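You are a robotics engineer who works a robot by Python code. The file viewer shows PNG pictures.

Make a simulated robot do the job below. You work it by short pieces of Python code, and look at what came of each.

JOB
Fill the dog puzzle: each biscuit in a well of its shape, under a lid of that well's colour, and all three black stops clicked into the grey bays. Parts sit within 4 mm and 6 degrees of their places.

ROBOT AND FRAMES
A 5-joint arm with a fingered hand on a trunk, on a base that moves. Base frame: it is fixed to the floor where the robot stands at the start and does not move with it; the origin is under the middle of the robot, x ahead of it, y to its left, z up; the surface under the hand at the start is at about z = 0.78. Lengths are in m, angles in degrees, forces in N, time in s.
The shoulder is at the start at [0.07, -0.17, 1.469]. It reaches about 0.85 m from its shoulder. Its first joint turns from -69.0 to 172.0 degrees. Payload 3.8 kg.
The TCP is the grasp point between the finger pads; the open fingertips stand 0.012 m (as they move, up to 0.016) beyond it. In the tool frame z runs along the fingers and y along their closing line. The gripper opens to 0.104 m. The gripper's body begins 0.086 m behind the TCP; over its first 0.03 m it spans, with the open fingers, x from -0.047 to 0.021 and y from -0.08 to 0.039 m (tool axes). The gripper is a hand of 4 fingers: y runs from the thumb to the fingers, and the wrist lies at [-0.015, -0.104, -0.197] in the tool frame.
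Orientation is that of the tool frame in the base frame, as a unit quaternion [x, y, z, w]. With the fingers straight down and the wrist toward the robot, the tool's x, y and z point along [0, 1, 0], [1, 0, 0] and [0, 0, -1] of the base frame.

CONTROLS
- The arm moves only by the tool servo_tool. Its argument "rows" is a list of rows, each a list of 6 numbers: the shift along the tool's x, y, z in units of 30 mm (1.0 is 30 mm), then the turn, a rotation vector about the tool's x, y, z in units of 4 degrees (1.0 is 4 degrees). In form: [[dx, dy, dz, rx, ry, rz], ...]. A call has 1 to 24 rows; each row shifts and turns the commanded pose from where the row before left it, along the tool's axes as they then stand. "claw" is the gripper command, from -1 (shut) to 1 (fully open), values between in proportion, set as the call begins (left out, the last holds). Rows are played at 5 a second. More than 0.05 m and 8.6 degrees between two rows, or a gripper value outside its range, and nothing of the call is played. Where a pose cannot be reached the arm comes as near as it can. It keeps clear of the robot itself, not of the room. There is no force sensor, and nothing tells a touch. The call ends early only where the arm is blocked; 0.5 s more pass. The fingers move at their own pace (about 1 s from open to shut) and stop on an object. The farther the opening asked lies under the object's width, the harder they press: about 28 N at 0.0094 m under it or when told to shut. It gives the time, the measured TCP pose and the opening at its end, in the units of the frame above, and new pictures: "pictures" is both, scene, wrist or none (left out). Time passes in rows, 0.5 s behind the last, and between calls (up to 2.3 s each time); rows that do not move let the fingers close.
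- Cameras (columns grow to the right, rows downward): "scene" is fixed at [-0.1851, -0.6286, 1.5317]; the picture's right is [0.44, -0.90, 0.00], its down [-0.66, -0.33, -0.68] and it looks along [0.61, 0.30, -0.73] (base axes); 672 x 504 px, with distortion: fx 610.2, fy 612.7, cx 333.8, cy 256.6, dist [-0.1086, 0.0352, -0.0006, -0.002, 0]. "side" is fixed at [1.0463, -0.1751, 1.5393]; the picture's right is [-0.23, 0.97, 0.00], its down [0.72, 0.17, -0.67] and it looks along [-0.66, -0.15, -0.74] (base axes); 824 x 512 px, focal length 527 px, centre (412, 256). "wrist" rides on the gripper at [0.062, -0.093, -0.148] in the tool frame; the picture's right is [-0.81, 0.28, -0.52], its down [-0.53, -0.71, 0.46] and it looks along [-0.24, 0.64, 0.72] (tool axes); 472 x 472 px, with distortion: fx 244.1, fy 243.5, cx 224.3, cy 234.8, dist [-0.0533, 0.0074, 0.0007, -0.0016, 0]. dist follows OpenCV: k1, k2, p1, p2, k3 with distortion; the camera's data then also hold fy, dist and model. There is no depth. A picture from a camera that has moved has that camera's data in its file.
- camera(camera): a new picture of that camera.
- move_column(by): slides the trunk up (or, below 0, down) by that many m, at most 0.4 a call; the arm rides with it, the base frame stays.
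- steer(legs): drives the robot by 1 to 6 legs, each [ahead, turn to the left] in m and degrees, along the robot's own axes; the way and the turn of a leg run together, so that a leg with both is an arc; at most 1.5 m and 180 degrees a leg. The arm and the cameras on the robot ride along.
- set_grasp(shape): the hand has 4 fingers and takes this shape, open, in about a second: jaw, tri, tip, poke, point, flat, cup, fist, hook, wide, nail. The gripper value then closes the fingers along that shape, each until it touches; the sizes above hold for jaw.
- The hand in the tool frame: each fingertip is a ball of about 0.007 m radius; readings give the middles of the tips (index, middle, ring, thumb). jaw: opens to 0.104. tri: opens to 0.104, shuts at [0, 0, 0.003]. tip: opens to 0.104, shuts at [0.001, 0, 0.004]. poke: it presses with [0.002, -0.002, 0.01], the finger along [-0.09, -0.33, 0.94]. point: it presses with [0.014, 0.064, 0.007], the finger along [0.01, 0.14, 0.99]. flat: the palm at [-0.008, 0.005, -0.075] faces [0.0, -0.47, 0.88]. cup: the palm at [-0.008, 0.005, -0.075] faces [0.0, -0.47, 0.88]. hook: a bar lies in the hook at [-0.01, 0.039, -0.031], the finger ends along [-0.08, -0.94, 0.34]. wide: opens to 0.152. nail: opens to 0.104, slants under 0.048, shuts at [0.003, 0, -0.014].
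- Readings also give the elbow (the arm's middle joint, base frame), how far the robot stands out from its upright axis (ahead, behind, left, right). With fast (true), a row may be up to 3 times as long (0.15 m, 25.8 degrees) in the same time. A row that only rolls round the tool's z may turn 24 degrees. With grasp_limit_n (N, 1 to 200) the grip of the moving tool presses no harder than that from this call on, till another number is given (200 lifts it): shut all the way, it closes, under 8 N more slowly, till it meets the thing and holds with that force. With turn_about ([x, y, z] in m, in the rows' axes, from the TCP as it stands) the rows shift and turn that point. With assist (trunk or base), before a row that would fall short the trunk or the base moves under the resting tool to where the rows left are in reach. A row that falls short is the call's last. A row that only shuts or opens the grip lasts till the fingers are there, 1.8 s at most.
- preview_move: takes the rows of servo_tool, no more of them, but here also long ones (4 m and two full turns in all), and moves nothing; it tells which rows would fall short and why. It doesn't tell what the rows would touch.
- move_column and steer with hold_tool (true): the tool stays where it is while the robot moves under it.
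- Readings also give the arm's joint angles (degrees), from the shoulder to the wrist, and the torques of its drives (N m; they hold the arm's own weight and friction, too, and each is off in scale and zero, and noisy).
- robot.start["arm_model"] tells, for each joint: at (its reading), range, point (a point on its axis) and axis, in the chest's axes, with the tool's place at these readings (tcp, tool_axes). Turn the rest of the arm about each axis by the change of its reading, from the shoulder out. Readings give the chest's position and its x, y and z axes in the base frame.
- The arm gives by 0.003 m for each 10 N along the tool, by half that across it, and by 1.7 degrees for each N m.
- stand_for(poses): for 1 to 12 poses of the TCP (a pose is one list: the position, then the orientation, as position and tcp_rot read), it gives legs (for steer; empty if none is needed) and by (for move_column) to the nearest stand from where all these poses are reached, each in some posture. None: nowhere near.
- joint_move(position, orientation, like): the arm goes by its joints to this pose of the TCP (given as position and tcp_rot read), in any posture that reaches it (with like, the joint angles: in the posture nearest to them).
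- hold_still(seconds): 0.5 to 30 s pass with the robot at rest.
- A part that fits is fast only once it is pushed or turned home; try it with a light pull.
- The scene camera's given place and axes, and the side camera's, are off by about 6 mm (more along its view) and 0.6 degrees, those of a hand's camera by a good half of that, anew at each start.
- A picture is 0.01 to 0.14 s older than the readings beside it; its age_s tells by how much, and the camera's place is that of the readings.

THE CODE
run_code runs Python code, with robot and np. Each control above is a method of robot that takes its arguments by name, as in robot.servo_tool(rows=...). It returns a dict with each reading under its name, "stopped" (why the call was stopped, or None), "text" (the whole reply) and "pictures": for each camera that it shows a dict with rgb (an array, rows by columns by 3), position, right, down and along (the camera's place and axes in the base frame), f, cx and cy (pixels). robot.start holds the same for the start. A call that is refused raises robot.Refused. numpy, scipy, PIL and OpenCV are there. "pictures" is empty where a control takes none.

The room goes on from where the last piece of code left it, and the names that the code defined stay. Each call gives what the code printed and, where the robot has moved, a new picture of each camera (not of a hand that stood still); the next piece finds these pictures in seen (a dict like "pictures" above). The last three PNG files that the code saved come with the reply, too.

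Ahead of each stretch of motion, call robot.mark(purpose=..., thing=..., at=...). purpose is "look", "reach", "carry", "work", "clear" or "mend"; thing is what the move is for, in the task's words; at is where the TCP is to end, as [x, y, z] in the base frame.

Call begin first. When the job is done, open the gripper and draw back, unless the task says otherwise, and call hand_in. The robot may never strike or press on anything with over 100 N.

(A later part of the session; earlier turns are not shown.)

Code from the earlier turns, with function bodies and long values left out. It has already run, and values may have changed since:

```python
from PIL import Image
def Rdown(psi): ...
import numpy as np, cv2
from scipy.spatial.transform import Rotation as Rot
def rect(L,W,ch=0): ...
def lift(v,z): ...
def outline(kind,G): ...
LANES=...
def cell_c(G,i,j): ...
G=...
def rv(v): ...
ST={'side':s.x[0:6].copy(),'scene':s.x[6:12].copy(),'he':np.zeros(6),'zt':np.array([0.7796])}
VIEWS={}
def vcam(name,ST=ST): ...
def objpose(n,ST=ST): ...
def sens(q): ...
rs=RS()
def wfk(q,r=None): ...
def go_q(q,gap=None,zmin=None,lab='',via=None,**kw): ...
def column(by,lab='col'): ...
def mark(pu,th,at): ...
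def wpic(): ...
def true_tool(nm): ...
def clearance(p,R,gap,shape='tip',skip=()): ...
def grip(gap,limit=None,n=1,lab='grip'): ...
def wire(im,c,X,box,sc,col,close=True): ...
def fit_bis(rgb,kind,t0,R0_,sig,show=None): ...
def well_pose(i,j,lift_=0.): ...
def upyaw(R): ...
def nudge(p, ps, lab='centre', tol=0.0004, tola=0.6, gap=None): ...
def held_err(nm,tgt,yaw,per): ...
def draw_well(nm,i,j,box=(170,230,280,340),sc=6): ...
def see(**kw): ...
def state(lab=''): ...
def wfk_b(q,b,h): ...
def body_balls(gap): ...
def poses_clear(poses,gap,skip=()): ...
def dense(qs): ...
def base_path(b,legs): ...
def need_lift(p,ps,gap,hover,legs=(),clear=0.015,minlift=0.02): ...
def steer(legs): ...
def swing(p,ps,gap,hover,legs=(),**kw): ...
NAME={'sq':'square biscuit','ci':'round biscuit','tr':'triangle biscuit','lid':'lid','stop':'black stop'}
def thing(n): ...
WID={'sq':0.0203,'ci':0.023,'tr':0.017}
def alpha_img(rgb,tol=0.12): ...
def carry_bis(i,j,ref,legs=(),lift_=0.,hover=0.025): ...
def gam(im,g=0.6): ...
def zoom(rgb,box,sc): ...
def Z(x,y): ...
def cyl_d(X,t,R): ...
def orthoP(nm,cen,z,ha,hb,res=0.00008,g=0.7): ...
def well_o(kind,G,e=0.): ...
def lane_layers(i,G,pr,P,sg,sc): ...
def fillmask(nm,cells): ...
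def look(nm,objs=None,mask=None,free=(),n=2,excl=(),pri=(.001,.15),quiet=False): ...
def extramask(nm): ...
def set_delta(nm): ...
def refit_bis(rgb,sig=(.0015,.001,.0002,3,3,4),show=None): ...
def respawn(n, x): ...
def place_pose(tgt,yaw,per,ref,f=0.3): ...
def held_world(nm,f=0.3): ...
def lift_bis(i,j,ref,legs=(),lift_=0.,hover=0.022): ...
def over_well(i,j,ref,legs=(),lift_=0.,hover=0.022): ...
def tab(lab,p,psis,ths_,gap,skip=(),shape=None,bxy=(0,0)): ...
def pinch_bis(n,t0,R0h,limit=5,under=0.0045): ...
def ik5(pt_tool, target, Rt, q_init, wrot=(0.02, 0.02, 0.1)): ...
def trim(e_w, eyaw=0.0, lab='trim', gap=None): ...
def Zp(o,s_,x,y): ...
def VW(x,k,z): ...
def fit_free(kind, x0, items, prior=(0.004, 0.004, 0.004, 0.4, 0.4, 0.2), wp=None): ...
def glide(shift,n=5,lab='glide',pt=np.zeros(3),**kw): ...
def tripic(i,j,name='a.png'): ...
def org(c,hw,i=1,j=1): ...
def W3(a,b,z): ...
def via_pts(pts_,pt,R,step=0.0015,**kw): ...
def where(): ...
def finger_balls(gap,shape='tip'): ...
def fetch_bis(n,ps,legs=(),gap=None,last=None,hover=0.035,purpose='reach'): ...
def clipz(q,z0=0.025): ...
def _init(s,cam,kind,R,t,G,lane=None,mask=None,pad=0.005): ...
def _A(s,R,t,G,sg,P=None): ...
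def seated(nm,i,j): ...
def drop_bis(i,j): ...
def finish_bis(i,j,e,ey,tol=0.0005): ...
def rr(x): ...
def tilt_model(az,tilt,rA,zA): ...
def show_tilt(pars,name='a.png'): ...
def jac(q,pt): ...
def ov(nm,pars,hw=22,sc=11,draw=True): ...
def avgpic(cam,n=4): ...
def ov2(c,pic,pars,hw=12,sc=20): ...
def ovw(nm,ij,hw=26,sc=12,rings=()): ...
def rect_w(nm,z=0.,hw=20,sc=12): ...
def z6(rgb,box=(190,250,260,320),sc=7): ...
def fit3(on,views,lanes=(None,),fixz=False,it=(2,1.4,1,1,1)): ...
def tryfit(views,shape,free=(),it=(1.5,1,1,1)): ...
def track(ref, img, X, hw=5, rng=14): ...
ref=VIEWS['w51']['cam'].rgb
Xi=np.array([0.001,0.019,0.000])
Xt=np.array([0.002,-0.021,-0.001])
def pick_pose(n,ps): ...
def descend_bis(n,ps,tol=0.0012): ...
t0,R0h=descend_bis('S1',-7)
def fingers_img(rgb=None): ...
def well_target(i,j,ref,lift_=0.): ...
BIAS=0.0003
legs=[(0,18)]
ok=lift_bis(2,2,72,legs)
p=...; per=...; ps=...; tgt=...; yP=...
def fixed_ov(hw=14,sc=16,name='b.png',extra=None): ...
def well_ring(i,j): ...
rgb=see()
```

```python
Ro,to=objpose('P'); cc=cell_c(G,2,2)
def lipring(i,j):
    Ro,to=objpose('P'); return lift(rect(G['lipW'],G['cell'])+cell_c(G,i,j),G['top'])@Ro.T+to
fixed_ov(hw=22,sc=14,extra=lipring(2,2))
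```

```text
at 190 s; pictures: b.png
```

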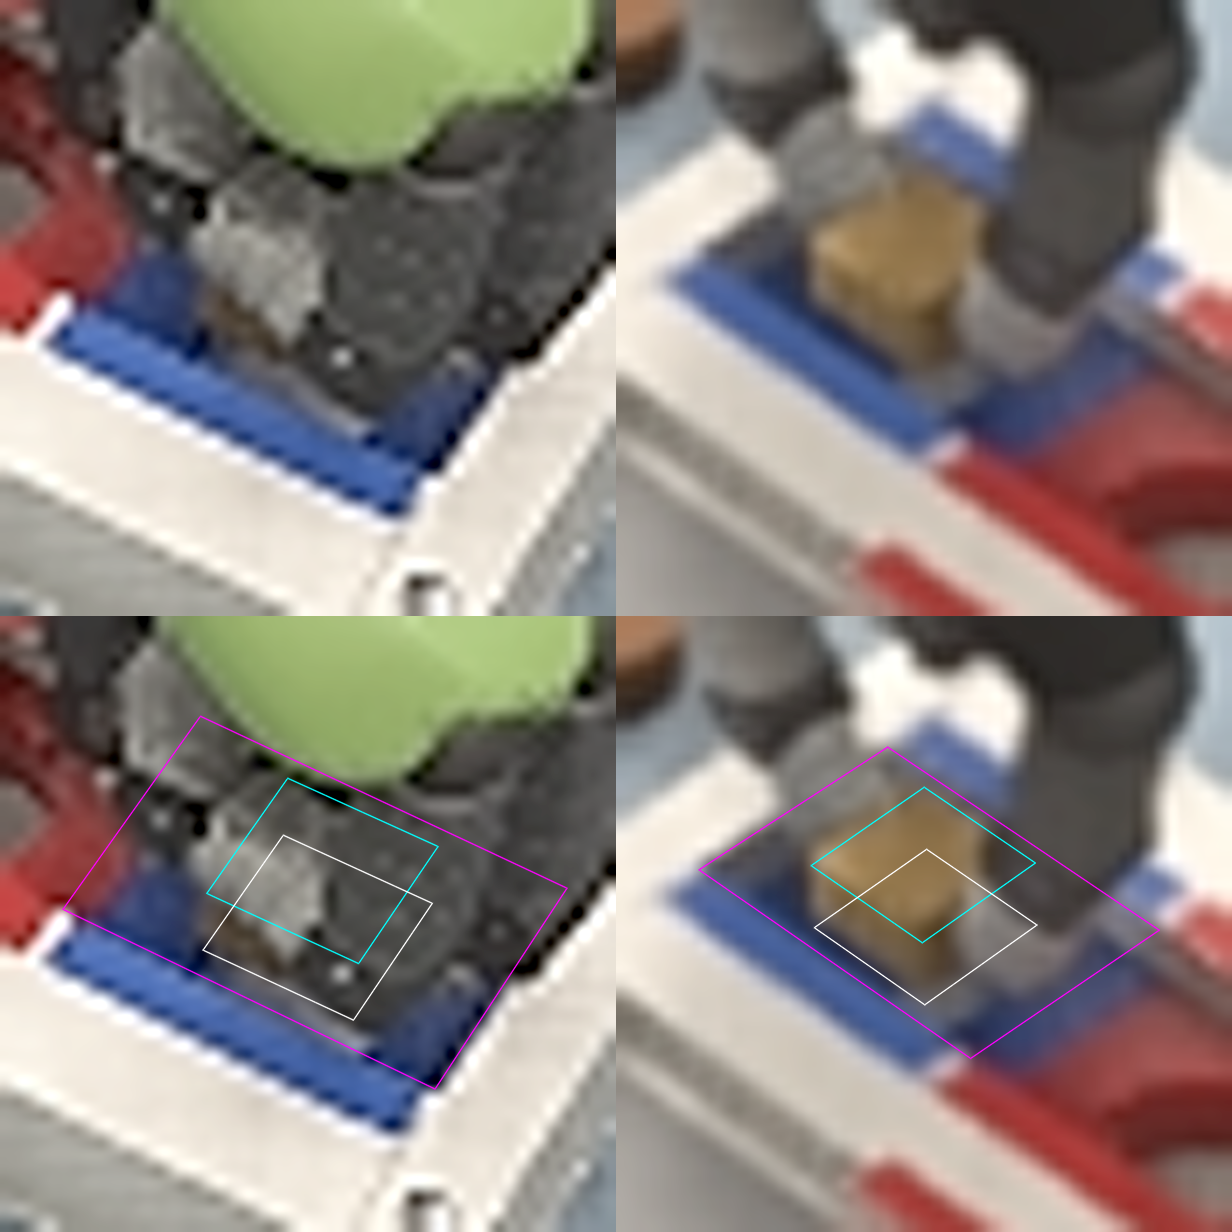

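```python
def drop_bis(i,j,extra=0.0028):
    k=rs.held['kind']; mark('clear',NAME[k],wfk(rs.q)[0]); grip(WID[k]+extra); rs.held=None; rs.filled.append((i,j))
    rs.dp0=rs.dp.copy(); rs.dp0[2]=0.0012; tripic(i,j); fingers_img(VIEWS[rs.view]['cam'].rgb)
drop_bis(2,2)
```

```text
[grip] t 191 [ 0.5188 -0.2361  0.8177] psi 72.3 err [ 5.9 -2.5  1. ] h 1.273 gap 0.0221
[0.0002, 0.0169, 0.0046] [-0.0092, -0.0032, -0.0505] [0.0003, -0.0179, 0.0033]
  w83 G2:7 G3:8 R1:6 B1:6 P0:7 P1:6 P2:9 | true [ 0.5184 -0.2362  0.8179] psi 72.04 -cmd [ 5.5 -2.6  1.2] [ 0.25 -0.01  0.34]
fingers by picture: gap 21.1 mid 0.41 0.9 0.93
at 191 s; pictures: scene, wrist, side, a.png
```

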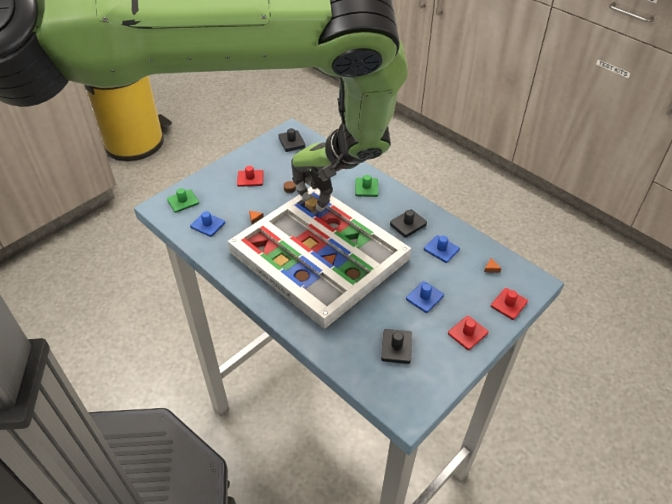

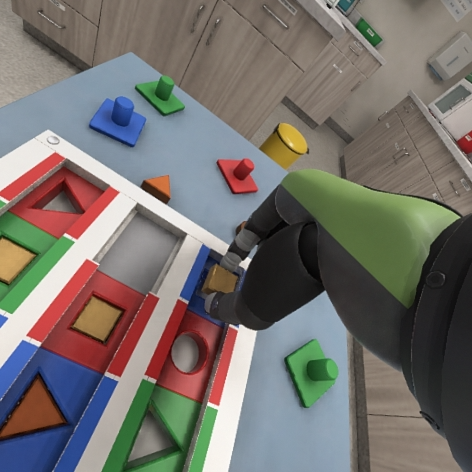

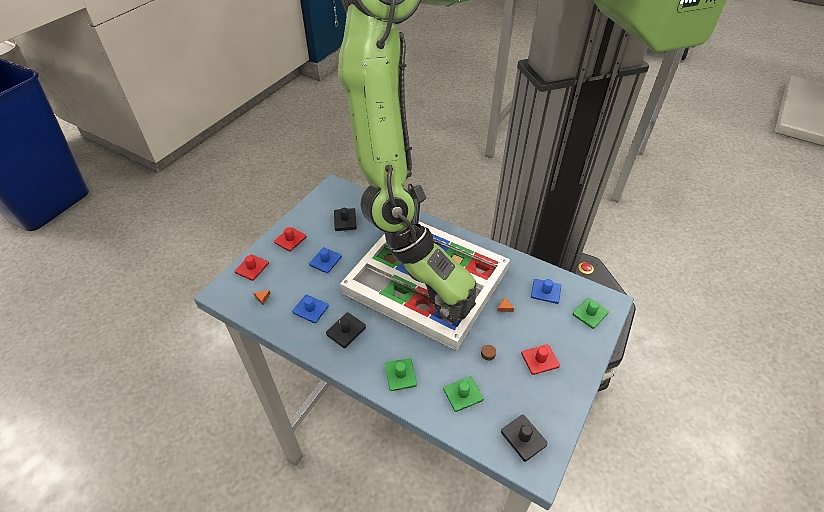

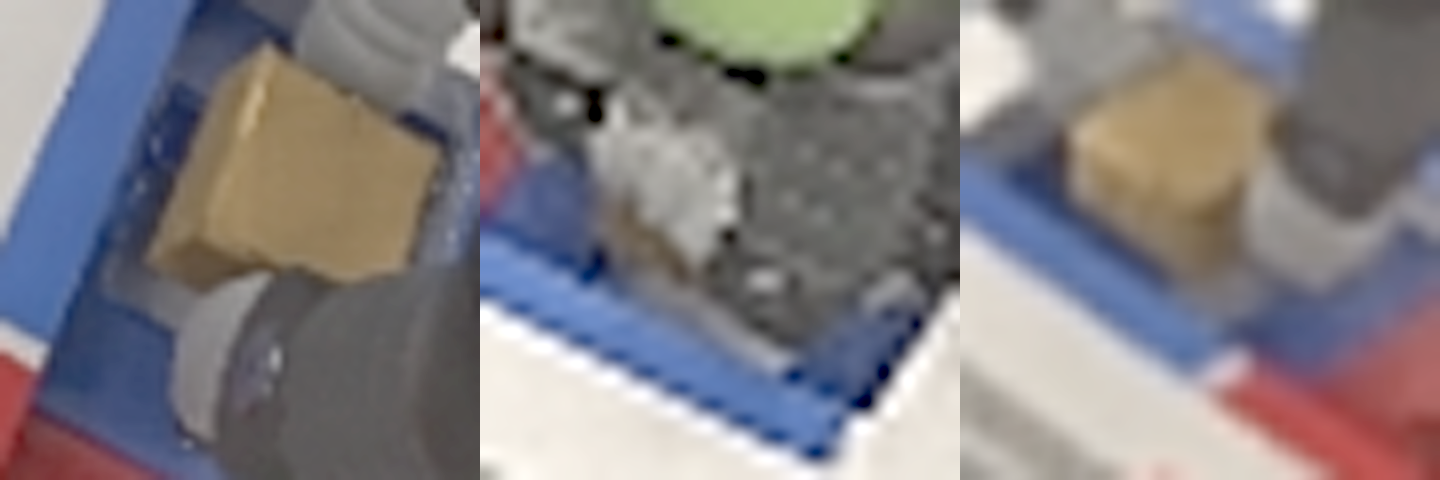

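```python
rs.filled.remove((2,2)); k='sq'
t_,R_=fit_bis(rs.rgb_l,'sq',np.array([0.00001,0.0012,0.01309]),R0h,(.001,.001,.0001,1,1,3)); rs.held=dict(kind='sq',t=t_,R=R_,n='S1')
rgb=see(); e,ey=held_err(rs.view,well_pose(2,2),yP,90)
t2,R2=fit_bis(rgb,'sq',t_,R_,(.001,.001,.0001,1,1,3)); t3,R3=fit_bis(VIEWS['w82']['cam'].rgb,'sq',t_,R_,(.001,.001,.0001,1,1,3)); fingers_img(rgb)
Image.fromarray(gam(draw_well(rs.view,2,2,box=(175,235,275,335),sc=8))).save('a.png')
```

```text
held sq t mm [ 0.1   1.16 13.09] change [ 0.18 -0.1   0.01] [-0.41 -0.6  -0.19] sd [0.21 0.24 0.1 ] [0.66 0.68 0.5 ] rms 6.5
  w84 G2:7 G3:9 R1:6 B1:6 P0:7 P1:7 P2:9 | true [ 0.5184 -0.2362  0.8179] psi 72.05 -cmd [ 5.5 -2.6  1.2] [ 0.26 -0.01  0.34]
held - target (across, along, up) mm [-0.1   0.76  5.47] yaw 0.55 tilt 0.3
held sq t mm [ 0.31  0.79 13.1 ] change [ 0.33 -0.4   0.01] [-0.19 -0.63  1.02] sd [0.22 0.24 0.1 ] [0.71 0.65 0.49] rms 5.3
held sq t mm [ 0.3   1.07 13.08] change [ 0.33 -0.18  0.01] [-0.55 -0.58  1.57] sd [0.22 0.25 0.1 ] [0.79 0.69 0.57] rms 5.9
fingers by picture: gap 21.1 mid 0.41 0.9 0.93
at 191 s; pictures: a.png
```

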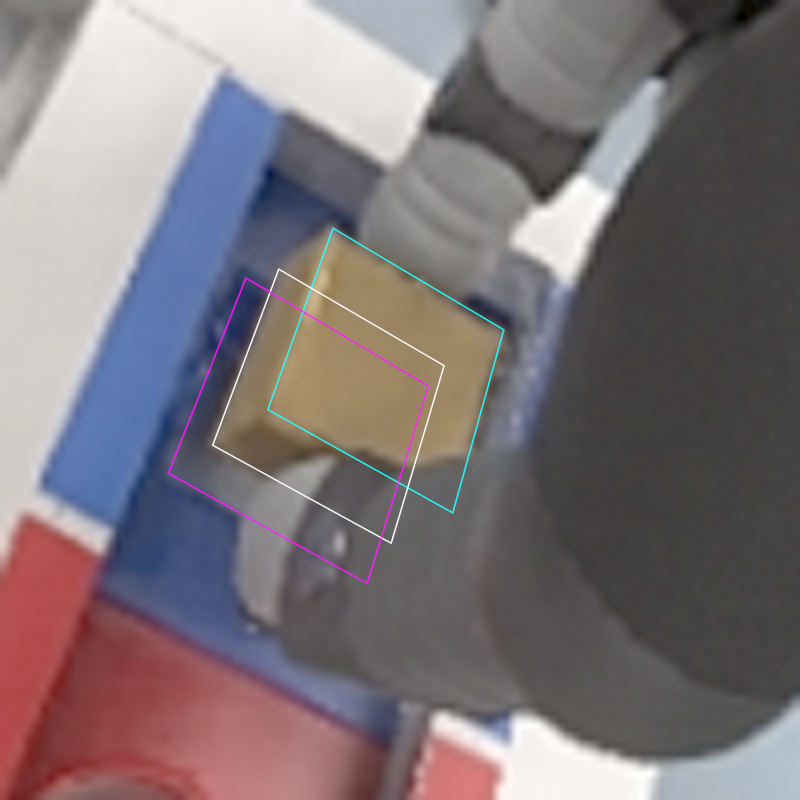

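```python
drop_bis(2,2,extra=0.0061)
```

```text
[grip] t 192 [ 0.5187 -0.2362  0.8176] psi 72.3 err [ 5.8 -2.6  0.9] h 1.273 gap 0.0274
[0.0007, 0.0205, 0.004] [-0.0083, -0.003, -0.0481] [0.0002, -0.0212, 0.0028]
  w85 G2:8 G3:10 R1:7 B1:7 P0:7 P1:7 P2:10 | true [ 0.5182 -0.2363  0.8179] psi 72.04 -cmd [ 5.3 -2.6  1.2] [0.25 0.04 0.34]
fingers by picture: gap 26.3 mid 0.01 0.78 0.93
at 192 s; pictures: scene, wrist, side, a.png
```

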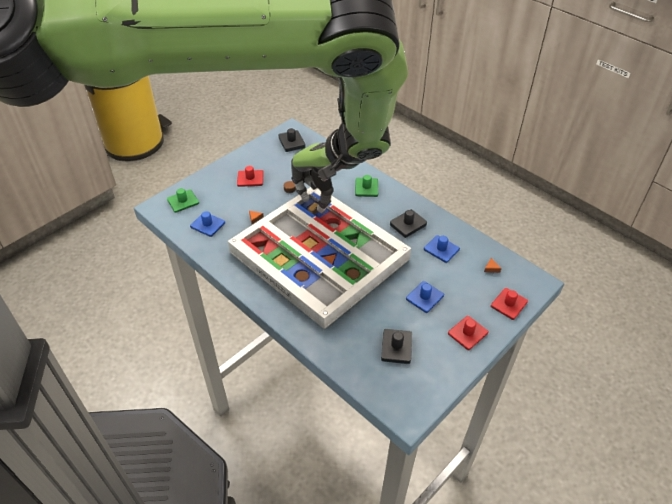

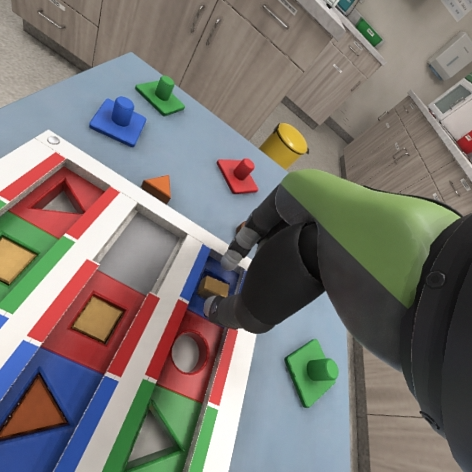

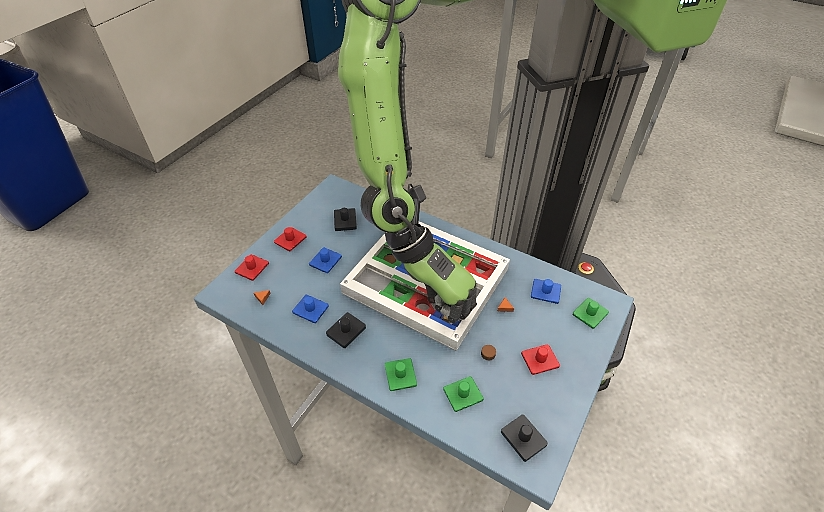

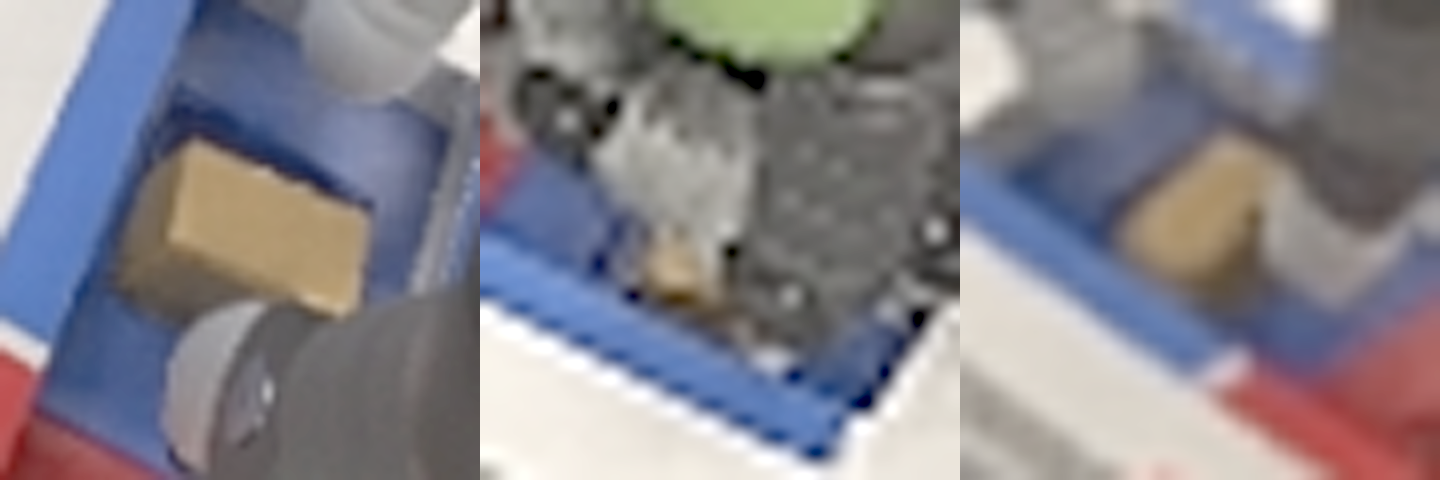

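```python
wp=well_pose(2,2); Rp=objpose('P')[0]
def sq_model(t,rA,zA,a0=0,W=20.6,T=11.0):
    t=np.radians(t); d=np.array([0,-1.,0]); u=d*np.cos(t)+[0,0,np.sin(t)]; n=-d*np.sin(t)+[0,0,np.cos(t)]; A=d*rA+[a0,0,zA]; s=np.array([W/2,0,0])
    lo=np.array([A-s,A+s,A+s-u*W,A-s-u*W]); return lo,lo+n*T
def ovs(c,pic,pars,hw,sc):
    u,v=np.round(c.proj(wp+[0,0,.002])).astype(int); box=np.array([u-hw,v-hw,u+hw,v+hw])
    im=np.ascontiguousarray(gam(cv2.resize(pic[box[1]:box[3],box[0]:box[2]],None,fx=sc,fy=sc,interpolation=cv2.INTER_CUBIC)))
    if pars:
        lo,hi=sq_model(*pars); wire(im,c,wp+lo@Rp.T/1000,box,sc,(255,255,255)); wire(im,c,wp+hi@Rp.T/1000,box,sc,(0,255,255)); wire(im,c,well_ring(2,2),box,sc,(255,0,255))
    return im
pc_=avgpic('scene'); pw_=avgpic('wrist')
Image.fromarray(np.vstack([np.hstack([ovs(c,p,q,h,240//h) for q in (None,(25,11.5,-1),(31,11.6,-1),(37,12,-0.5))]) for c,p,h in ((vcam(rs.view),pw_,24),(vcam('scene0'),pc_,12))])).save('a.png')
```

```text
at 192 s; pictures: a.png
```

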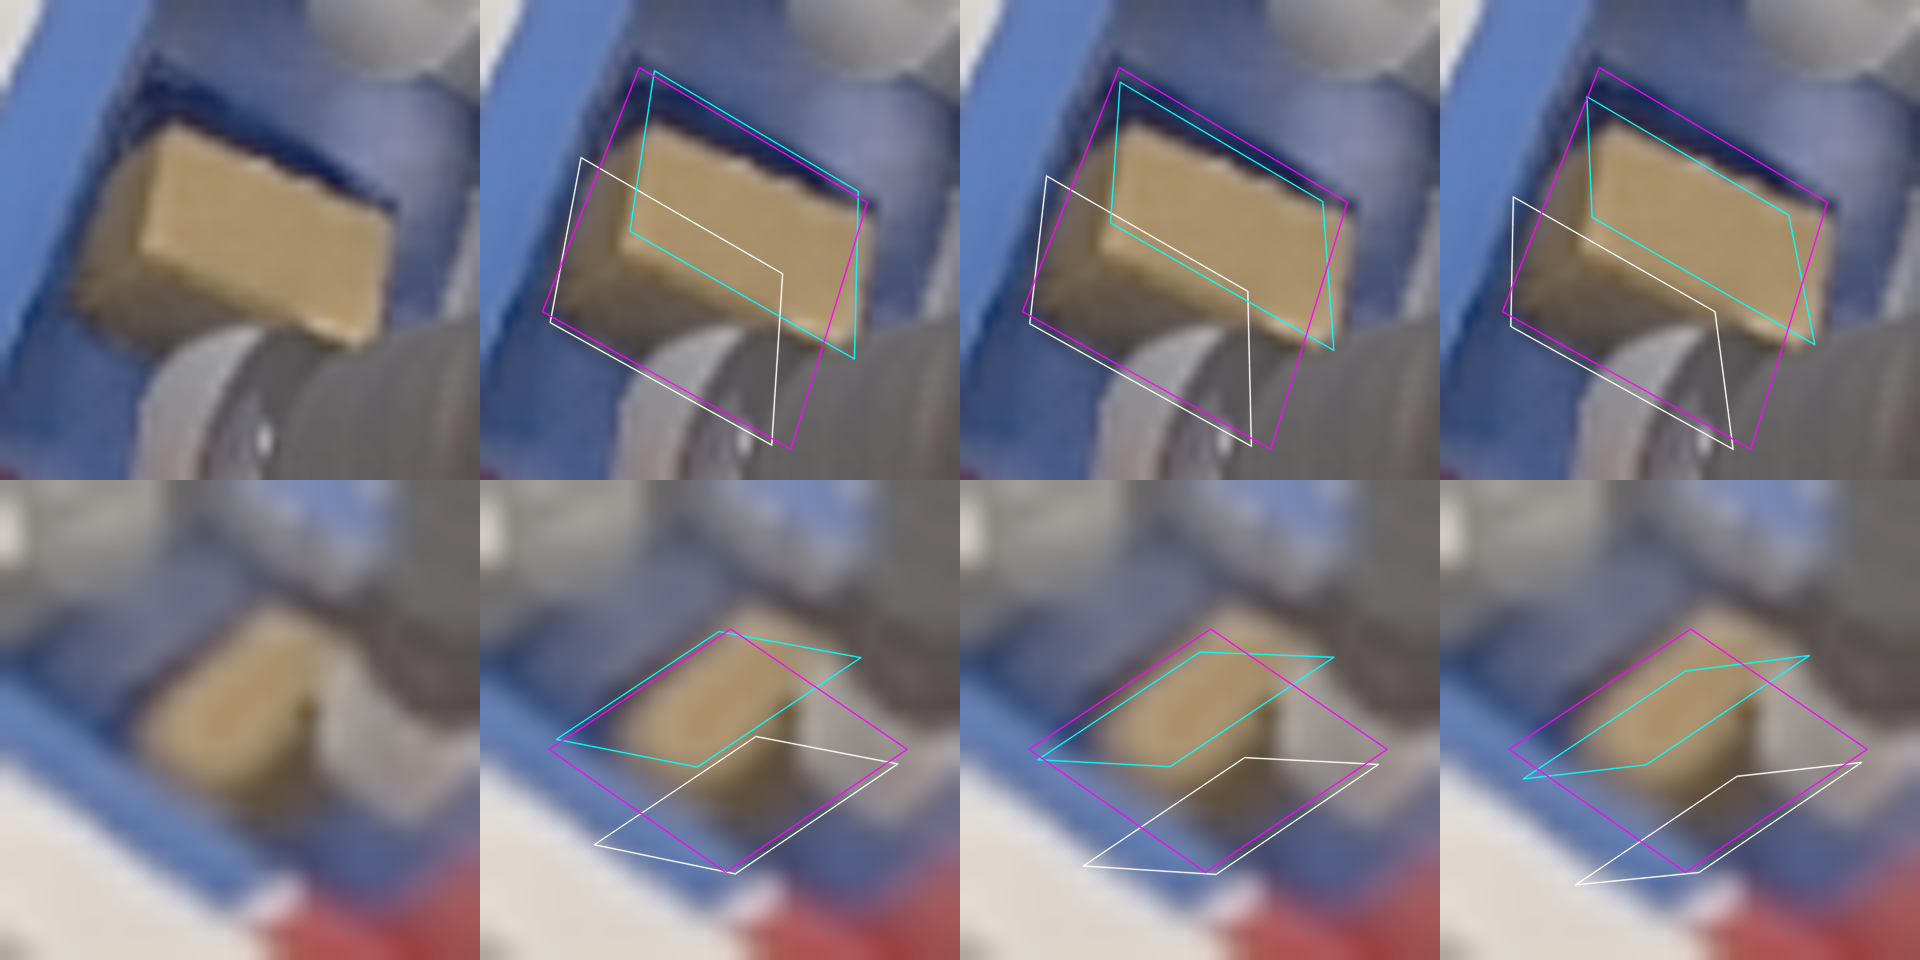

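```python
def sq_model(t,b0,z0,a0=0,W=20.6,T=11.0):
    t=np.radians(t); d=np.array([0,-1.,0]); u=d*np.cos(t)+[0,0,np.sin(t)]; n=-d*np.sin(t)+[0,0,np.cos(t)]; c=np.array([a0,b0,z0]); s=np.array([W/2,0,0])
    f=np.array([-s-n*T/2,s-n*T/2,s+n*T/2,-s+n*T/2]); return c+f-u*W/2,c+f+u*W/2
ps_=avgpic('side')
Image.fromarray(np.vstack([np.hstack([ovs(c,p,q,h,240//h) for q in (None,(75,1.5,-1.6),(90,-1,-2.7),(105,-3.5,-1.6))]) for c,p,h in ((vcam(rs.view),pw_,24),(vcam('scene0'),pc_,12),(vcam('side0'),ps_,12))])).save('a.png')
```

```text
at 192 s; pictures: a.png
```

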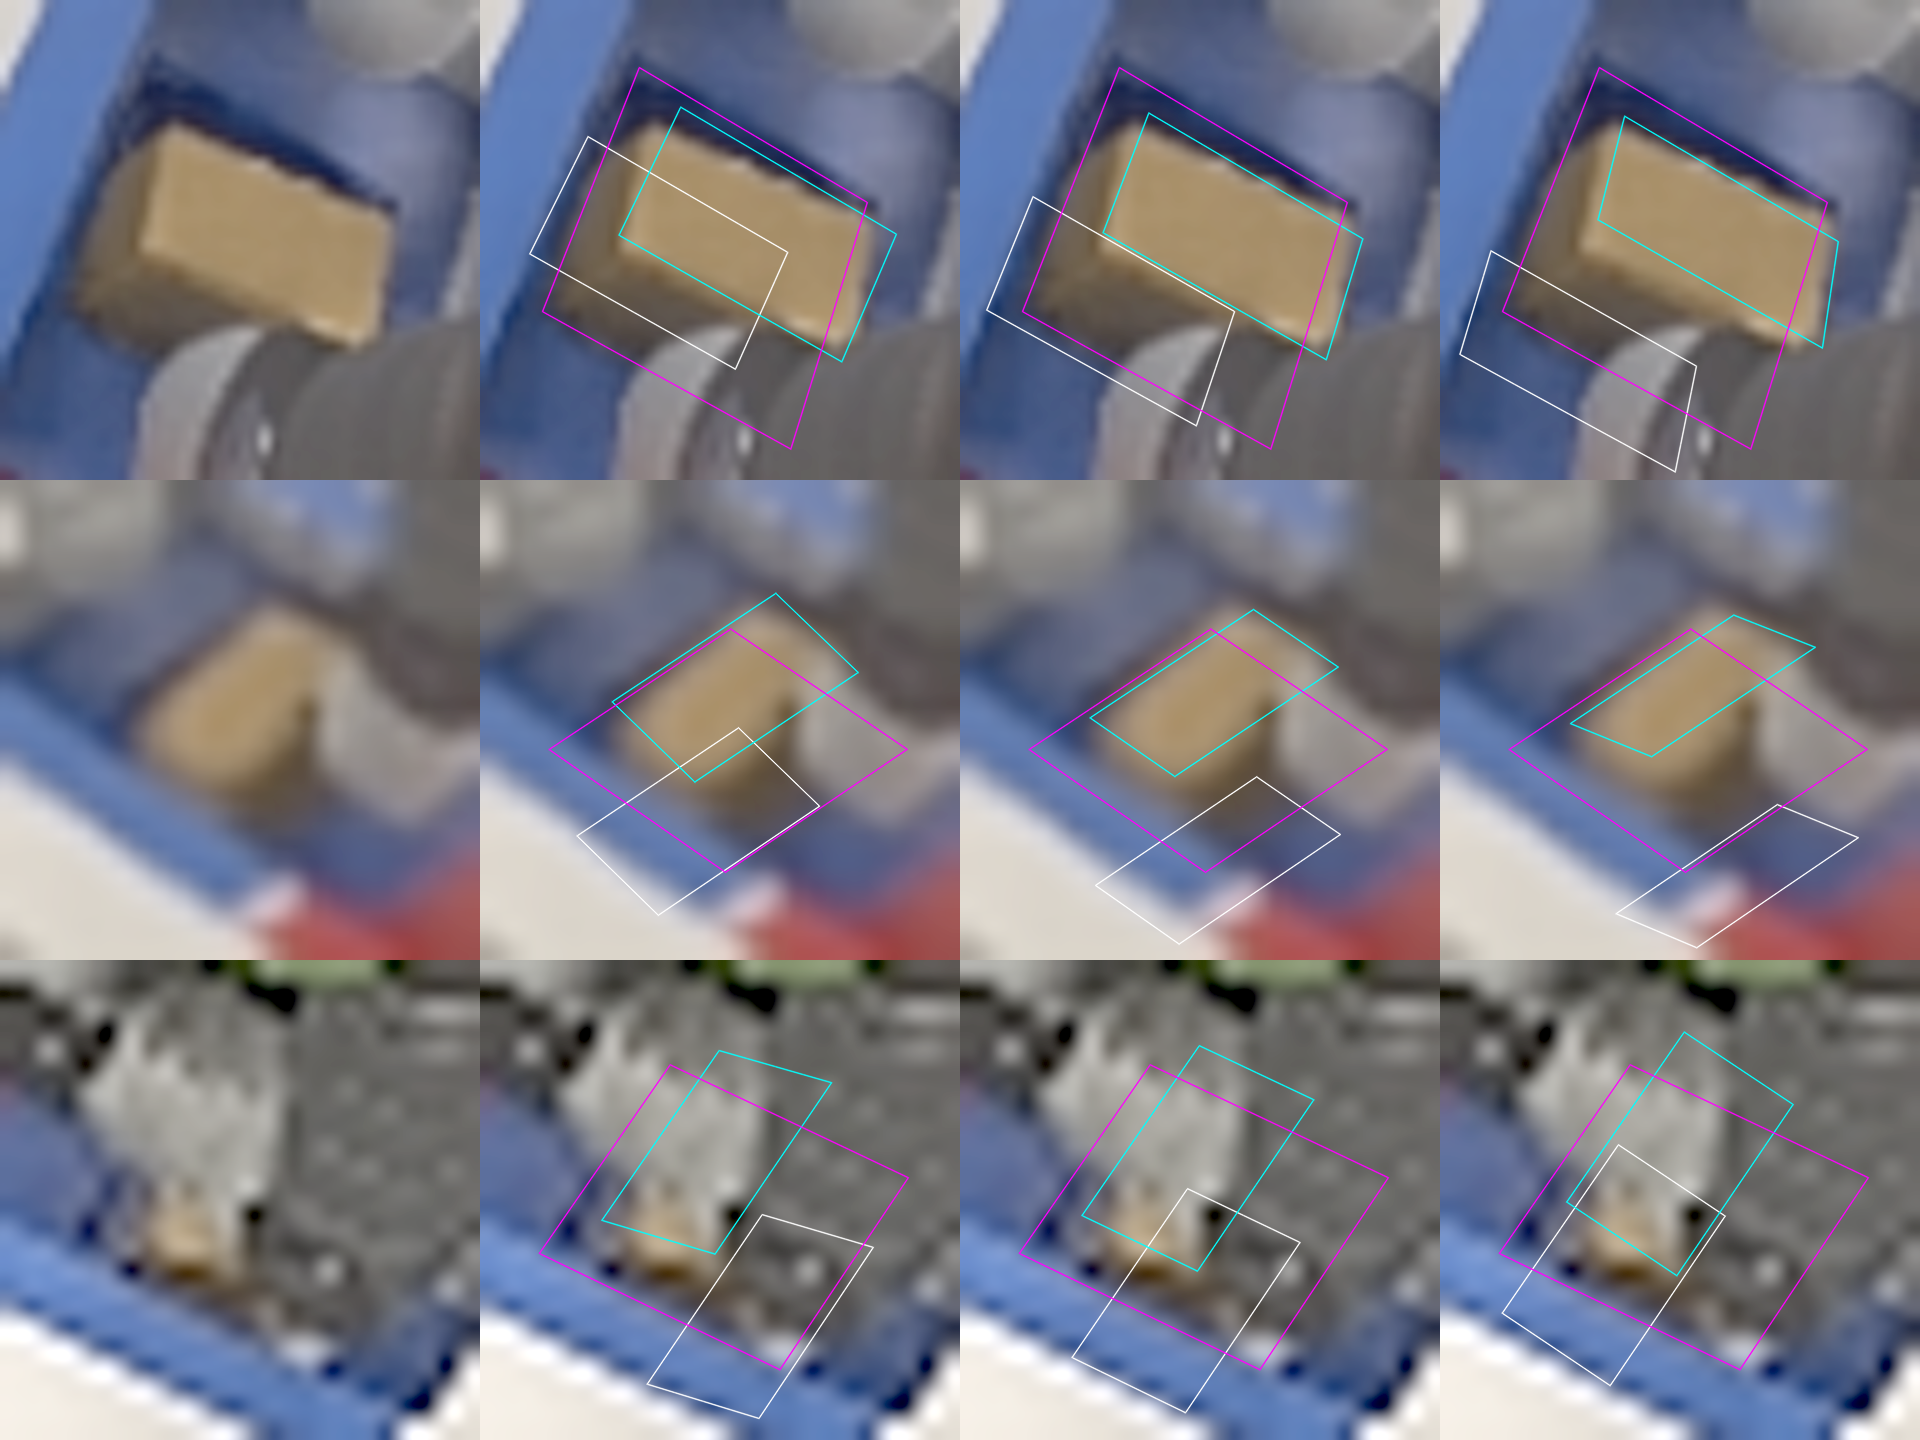

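```python
def rect_w(nm,z=0.,hw=20,sc=12,rgb=None,g_=1.6):
    c=vcam(nm); g=(np.arange(2*hw*sc)+0.5)/sc-hw; A_,B_=np.meshgrid(g,-g)
    uv=c.proj(wp+np.c_[A_.ravel(),B_.ravel(),0*A_.ravel()+z]@Rp.T/1000).reshape(A_.shape+(2,)).astype(np.float32)
    im=cv2.remap(VIEWS[nm]['cam'].rgb if rgb is None else rgb,uv[...,0],uv[...,1],cv2.INTER_CUBIC); im=np.ascontiguousarray(np.clip((im.astype(float)-15)*g_,0,255).astype(np.uint8))
    for a in range(-hw,hw+1,5):
        for b in range(-hw,hw+1,5): cv2.circle(im,(int((hw+a)*sc),int((hw-b)*sc)),3 if a==b==0 else 1,(255,0,255),-1)
    cv2.putText(im,nm+' z=%.1f'%z,(5,25),0,0.7,(255,255,255),2); return im
Image.fromarray(np.hstack([rect_w(rs.view,7.5,sc=16,rgb=pw_),rect_w('scene0',7.5,sc=16,rgb=pc_),rect_w('side0',7.5,sc=16,rgb=ps_)])).save('a.png')
```

```text
at 192 s; pictures: a.png
```

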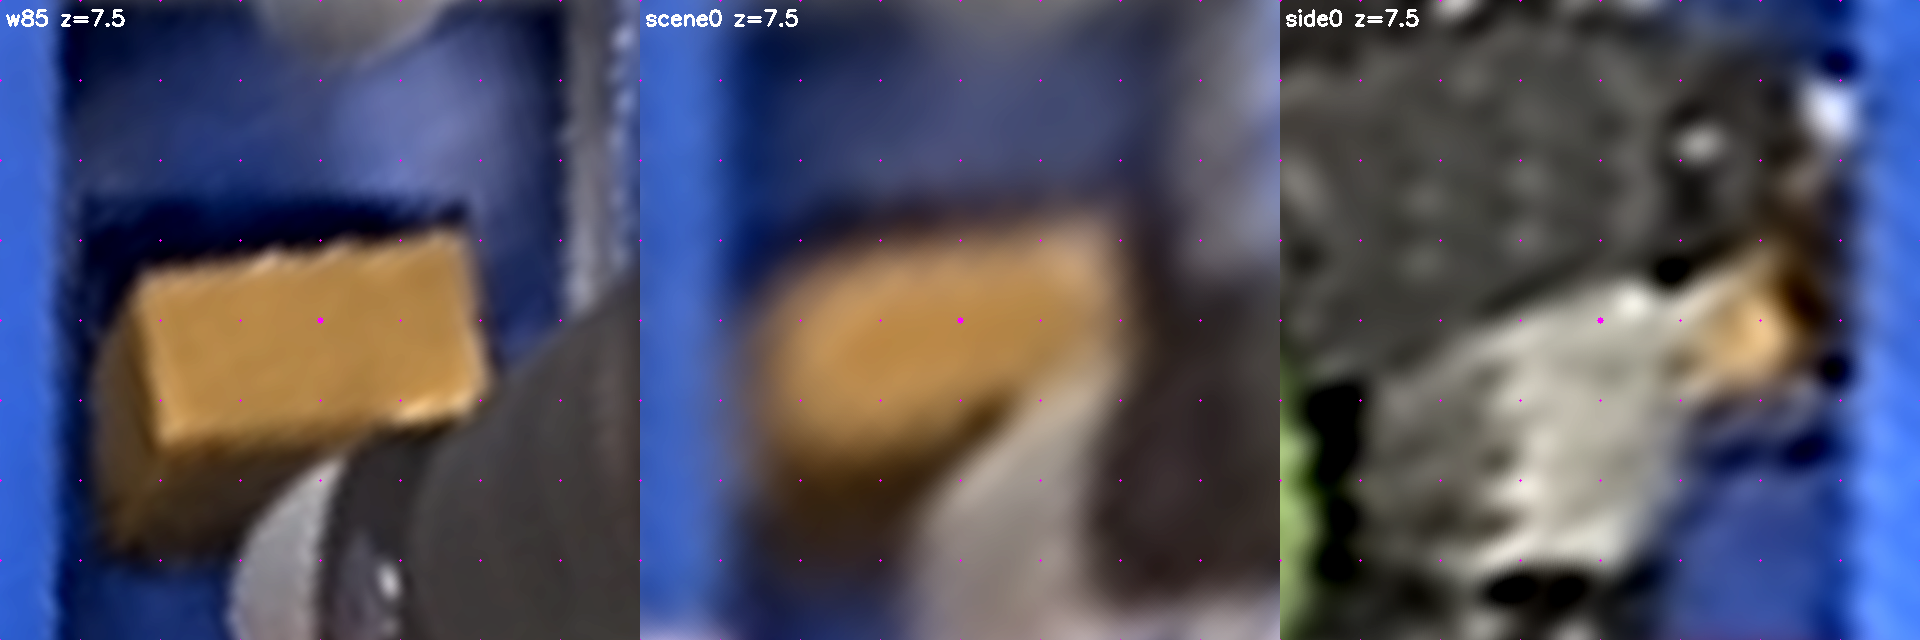

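```python
rs.filled.remove((2,2)) if (2,2) in rs.filled else None
pT,RT=true_tool(rs.view); x_=Rp.T@(pT-wp)*1000; print(np.round(x_,1))
mark('mend',NAME['sq'],pT+[0,0,(10.9-x_[2])/1000]); grip(0.0152,5); column((10.7-x_[2])/1000)
rs.filled.append((2,2)); tripic(2,2); pT,RT=true_tool(rs.view); print(np.round(Rp.T@(pT-wp)*1000,1),rs.r['joint torques'],rs.r['fingertips'])
```

```text
[-0.1 -0.5 18.6]
[grip] t 193 [ 0.5187 -0.2361  0.8176] psi 72.3 err [ 5.8 -2.5  0.9] h 1.273 gap 0.0167
[0.0012, 0.0133, 0.0041] [-0.0087, -0.0043, -0.0481] [0.0002, -0.0132, 0.002]
[col] t 194 [ 0.5187 -0.2344  0.8111] psi 72.3 err [ 5.8 -0.8  2.4] h 1.265 gap 0.0127
  w86 G2:7 G3:9 R1:6 B1:6 P0:7 P1:7 P2:9 | true [ 0.5185 -0.2358  0.8112] psi 72.04 -cmd [ 5.6 -2.2  2.5] [ 0.26 -0.06  0.33]
[ 0.   0.  11.9] [4.02, 5.07, 0.73, 0.13, 0.1, 0.3, 0.01] [[0.0007, 0.0137, 0.0039], [-0.0091, -0.0044, -0.047], [-0.0254, -0.0073, -0.0551], [-0.0004, -0.0159, 0.003]]
at 194 s; pictures: scene, wrist, side, a.png
```

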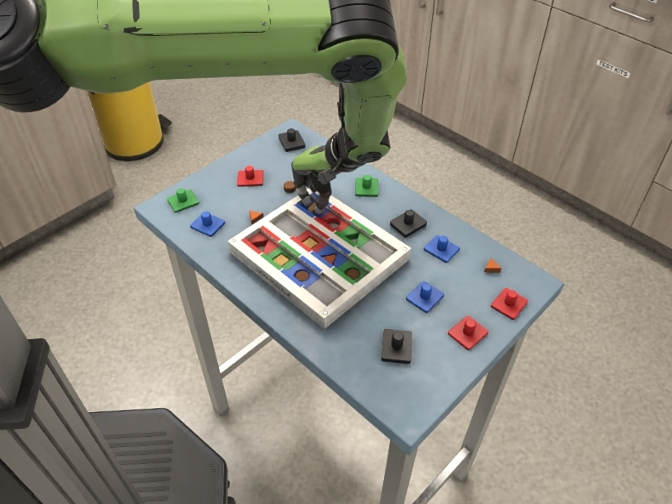

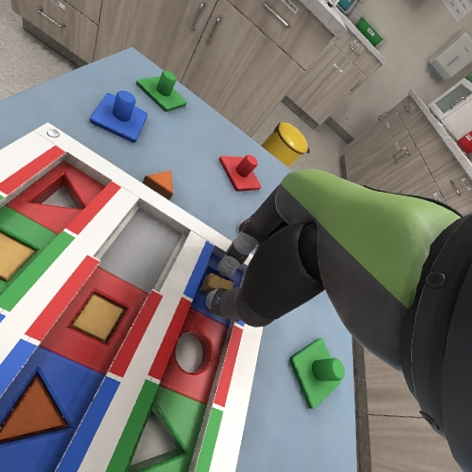

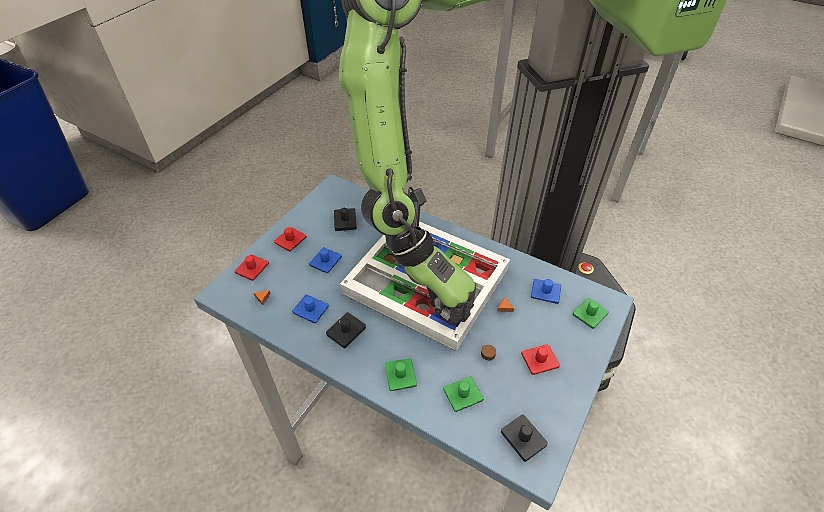

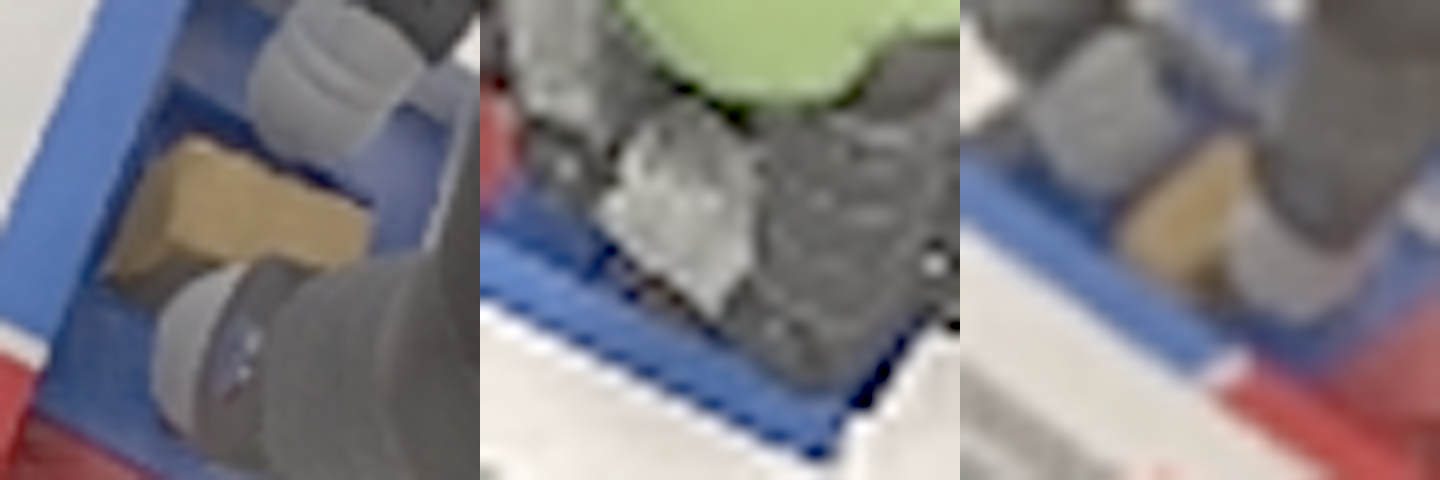

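```python
p_,R_=wfk(rs.q); pt=np.array([0,0,0.0035])
q,r_=ik5(pt,p_+R_@pt+[0,0,-0.0016],R_@rv(np.radians([-2,0,0])),rs.q); print(np.round(np.degrees(Rot.from_matrix(R_.T@wfk(q)[1]).as_rotvec()),2),np.round(r_,2),np.round(sens(rs.q),2))
print([ (l,r['joint torques']) for l,_,r in rs.log[-4:]])
go_q(q,lab='settle'); grip(0.004,5)
tripic(2,2); pT,RT=true_tool(rs.view); print(np.round(Rp.T@(pT-wp)*1000,1),rs.r['joint torques'],rs.r['fingertips'])
```

```text
[-1.58 -1.3   0.05] [-0.   -0.    0.01  0.04 -0.13  0.01] [-0.62  0.17  1.    0.76 -2.    1.  ]
[('grip', [4.96, 5.43, 0.52, -0.2, 0.05, 0.36, 0.05]), ('grip', [5.13, 5.49, 0.57, -0.07, 0.08, 0.4, 0.06]), ('grip', [4.98, 5.57, 0.68, -0.03, 0.1, 0.35, 0.05]), ('col', [4.02, 5.07, 0.73, 0.13, 0.1, 0.3, 0.01])]
[settle] t 195 [ 0.5188 -0.2341  0.811 ] psi 71.7 err [ 6.1 -0.3  3.9] h 1.265 gap 0.0152
[grip] t 196 [ 0.5188 -0.2348  0.8112] psi 71.7 err [ 6.2 -0.9  4.1] h 1.265 gap 0.0069
[0.0009, 0.0068, 0.003] [-0.0091, -0.0032, -0.0491] [0.0008, -0.0149, 0.0048]
  w87 G2:7 G3:9 R1:6 B1:6 P0:7 P1:7 P2:9 | true [ 0.5184 -0.2357  0.8113] psi 71.58 -cmd [ 5.7 -1.8  4.2] [-0.38  0.09 -0.06]
[-0.1  0.1 11.9] [2.18, 5.16, 0.5, 0.74, 0.08, -0.19, -0.11] [[0.0009, 0.0068, 0.003], [-0.0091, -0.0032, -0.0491], [-0.0255, -0.0068, -0.0575], [0.0008, -0.0149, 0.0048]]
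at 196 s; pictures: scene, wrist, side, a.png
```

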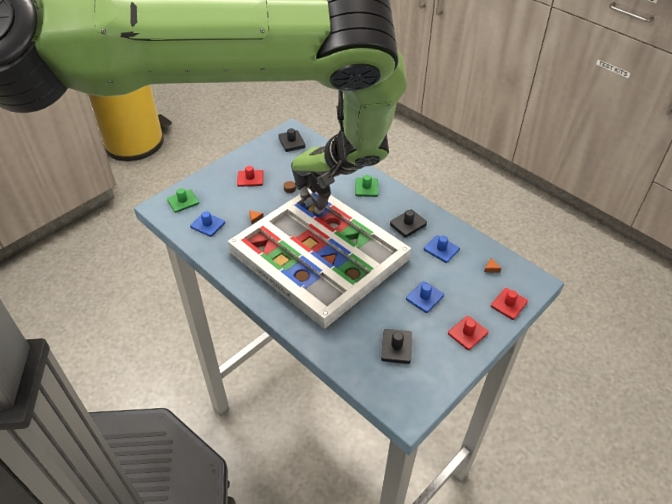

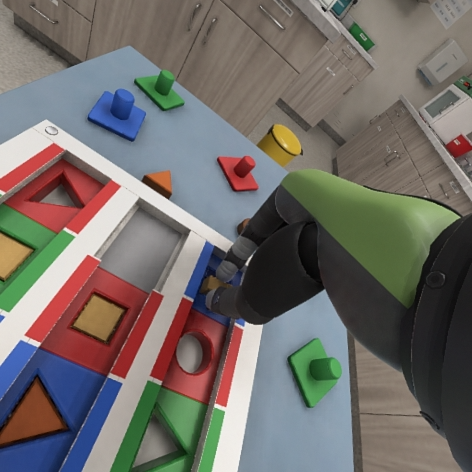

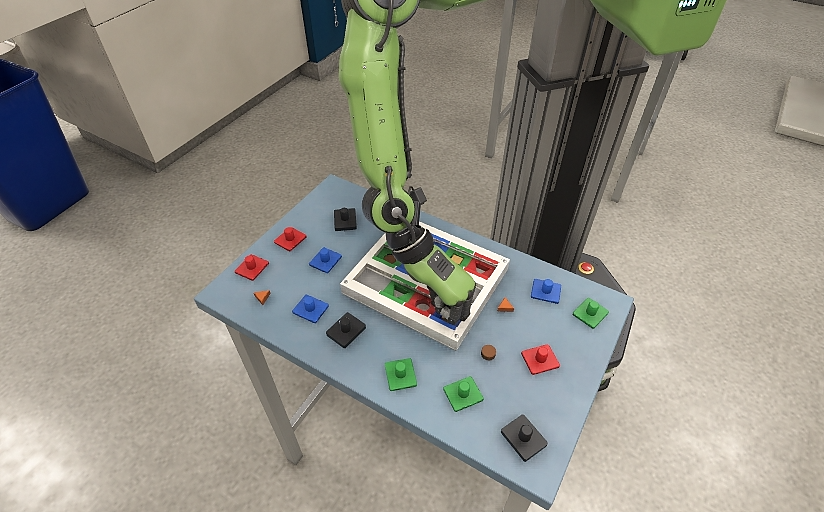

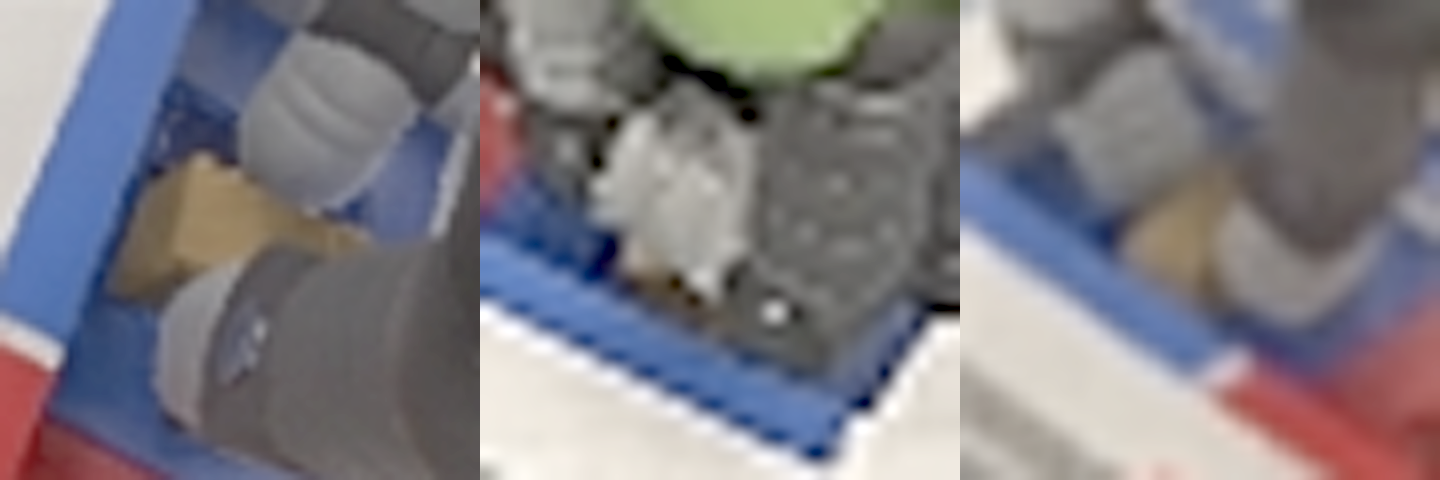

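```python
mark('mend',NAME['sq'],wfk(rs.q)[0]+[0,0,0.009]); column(0.009)
tripic(2,2); pT,RT=true_tool(rs.view); print(np.round(Rp.T@(pT-wp)*1000,1),rs.r['joint torques'],rs.r['fingertips'],rs.r['finger_gap'])
```

```text
[col] t 196 [ 0.5181 -0.235   0.8178] psi 71.6 err [ 5.2 -1.5  1.7] h 1.274 gap 0.0041
  w88 G2:7 G3:9 R1:7 B1:6 P0:7 P1:7 P2:9 | true [ 0.5174 -0.2357  0.8178] psi 71.62 -cmd [ 4.5 -2.2  1.8] [ 0.18 -0.11 -0.07]
[-1.  -0.2 18.5] [5.23, 6.14, 0.82, -0.26, 0.04, 0.45, 0.07] [[0.0012, 0.0058, 0.0032], [-0.0091, -0.0029, -0.0541], [-0.0243, -0.0067, -0.0632], [0.0, -0.0079, 0.0023]] 0.0041
at 197 s; pictures: scene, wrist, side, a.png
```

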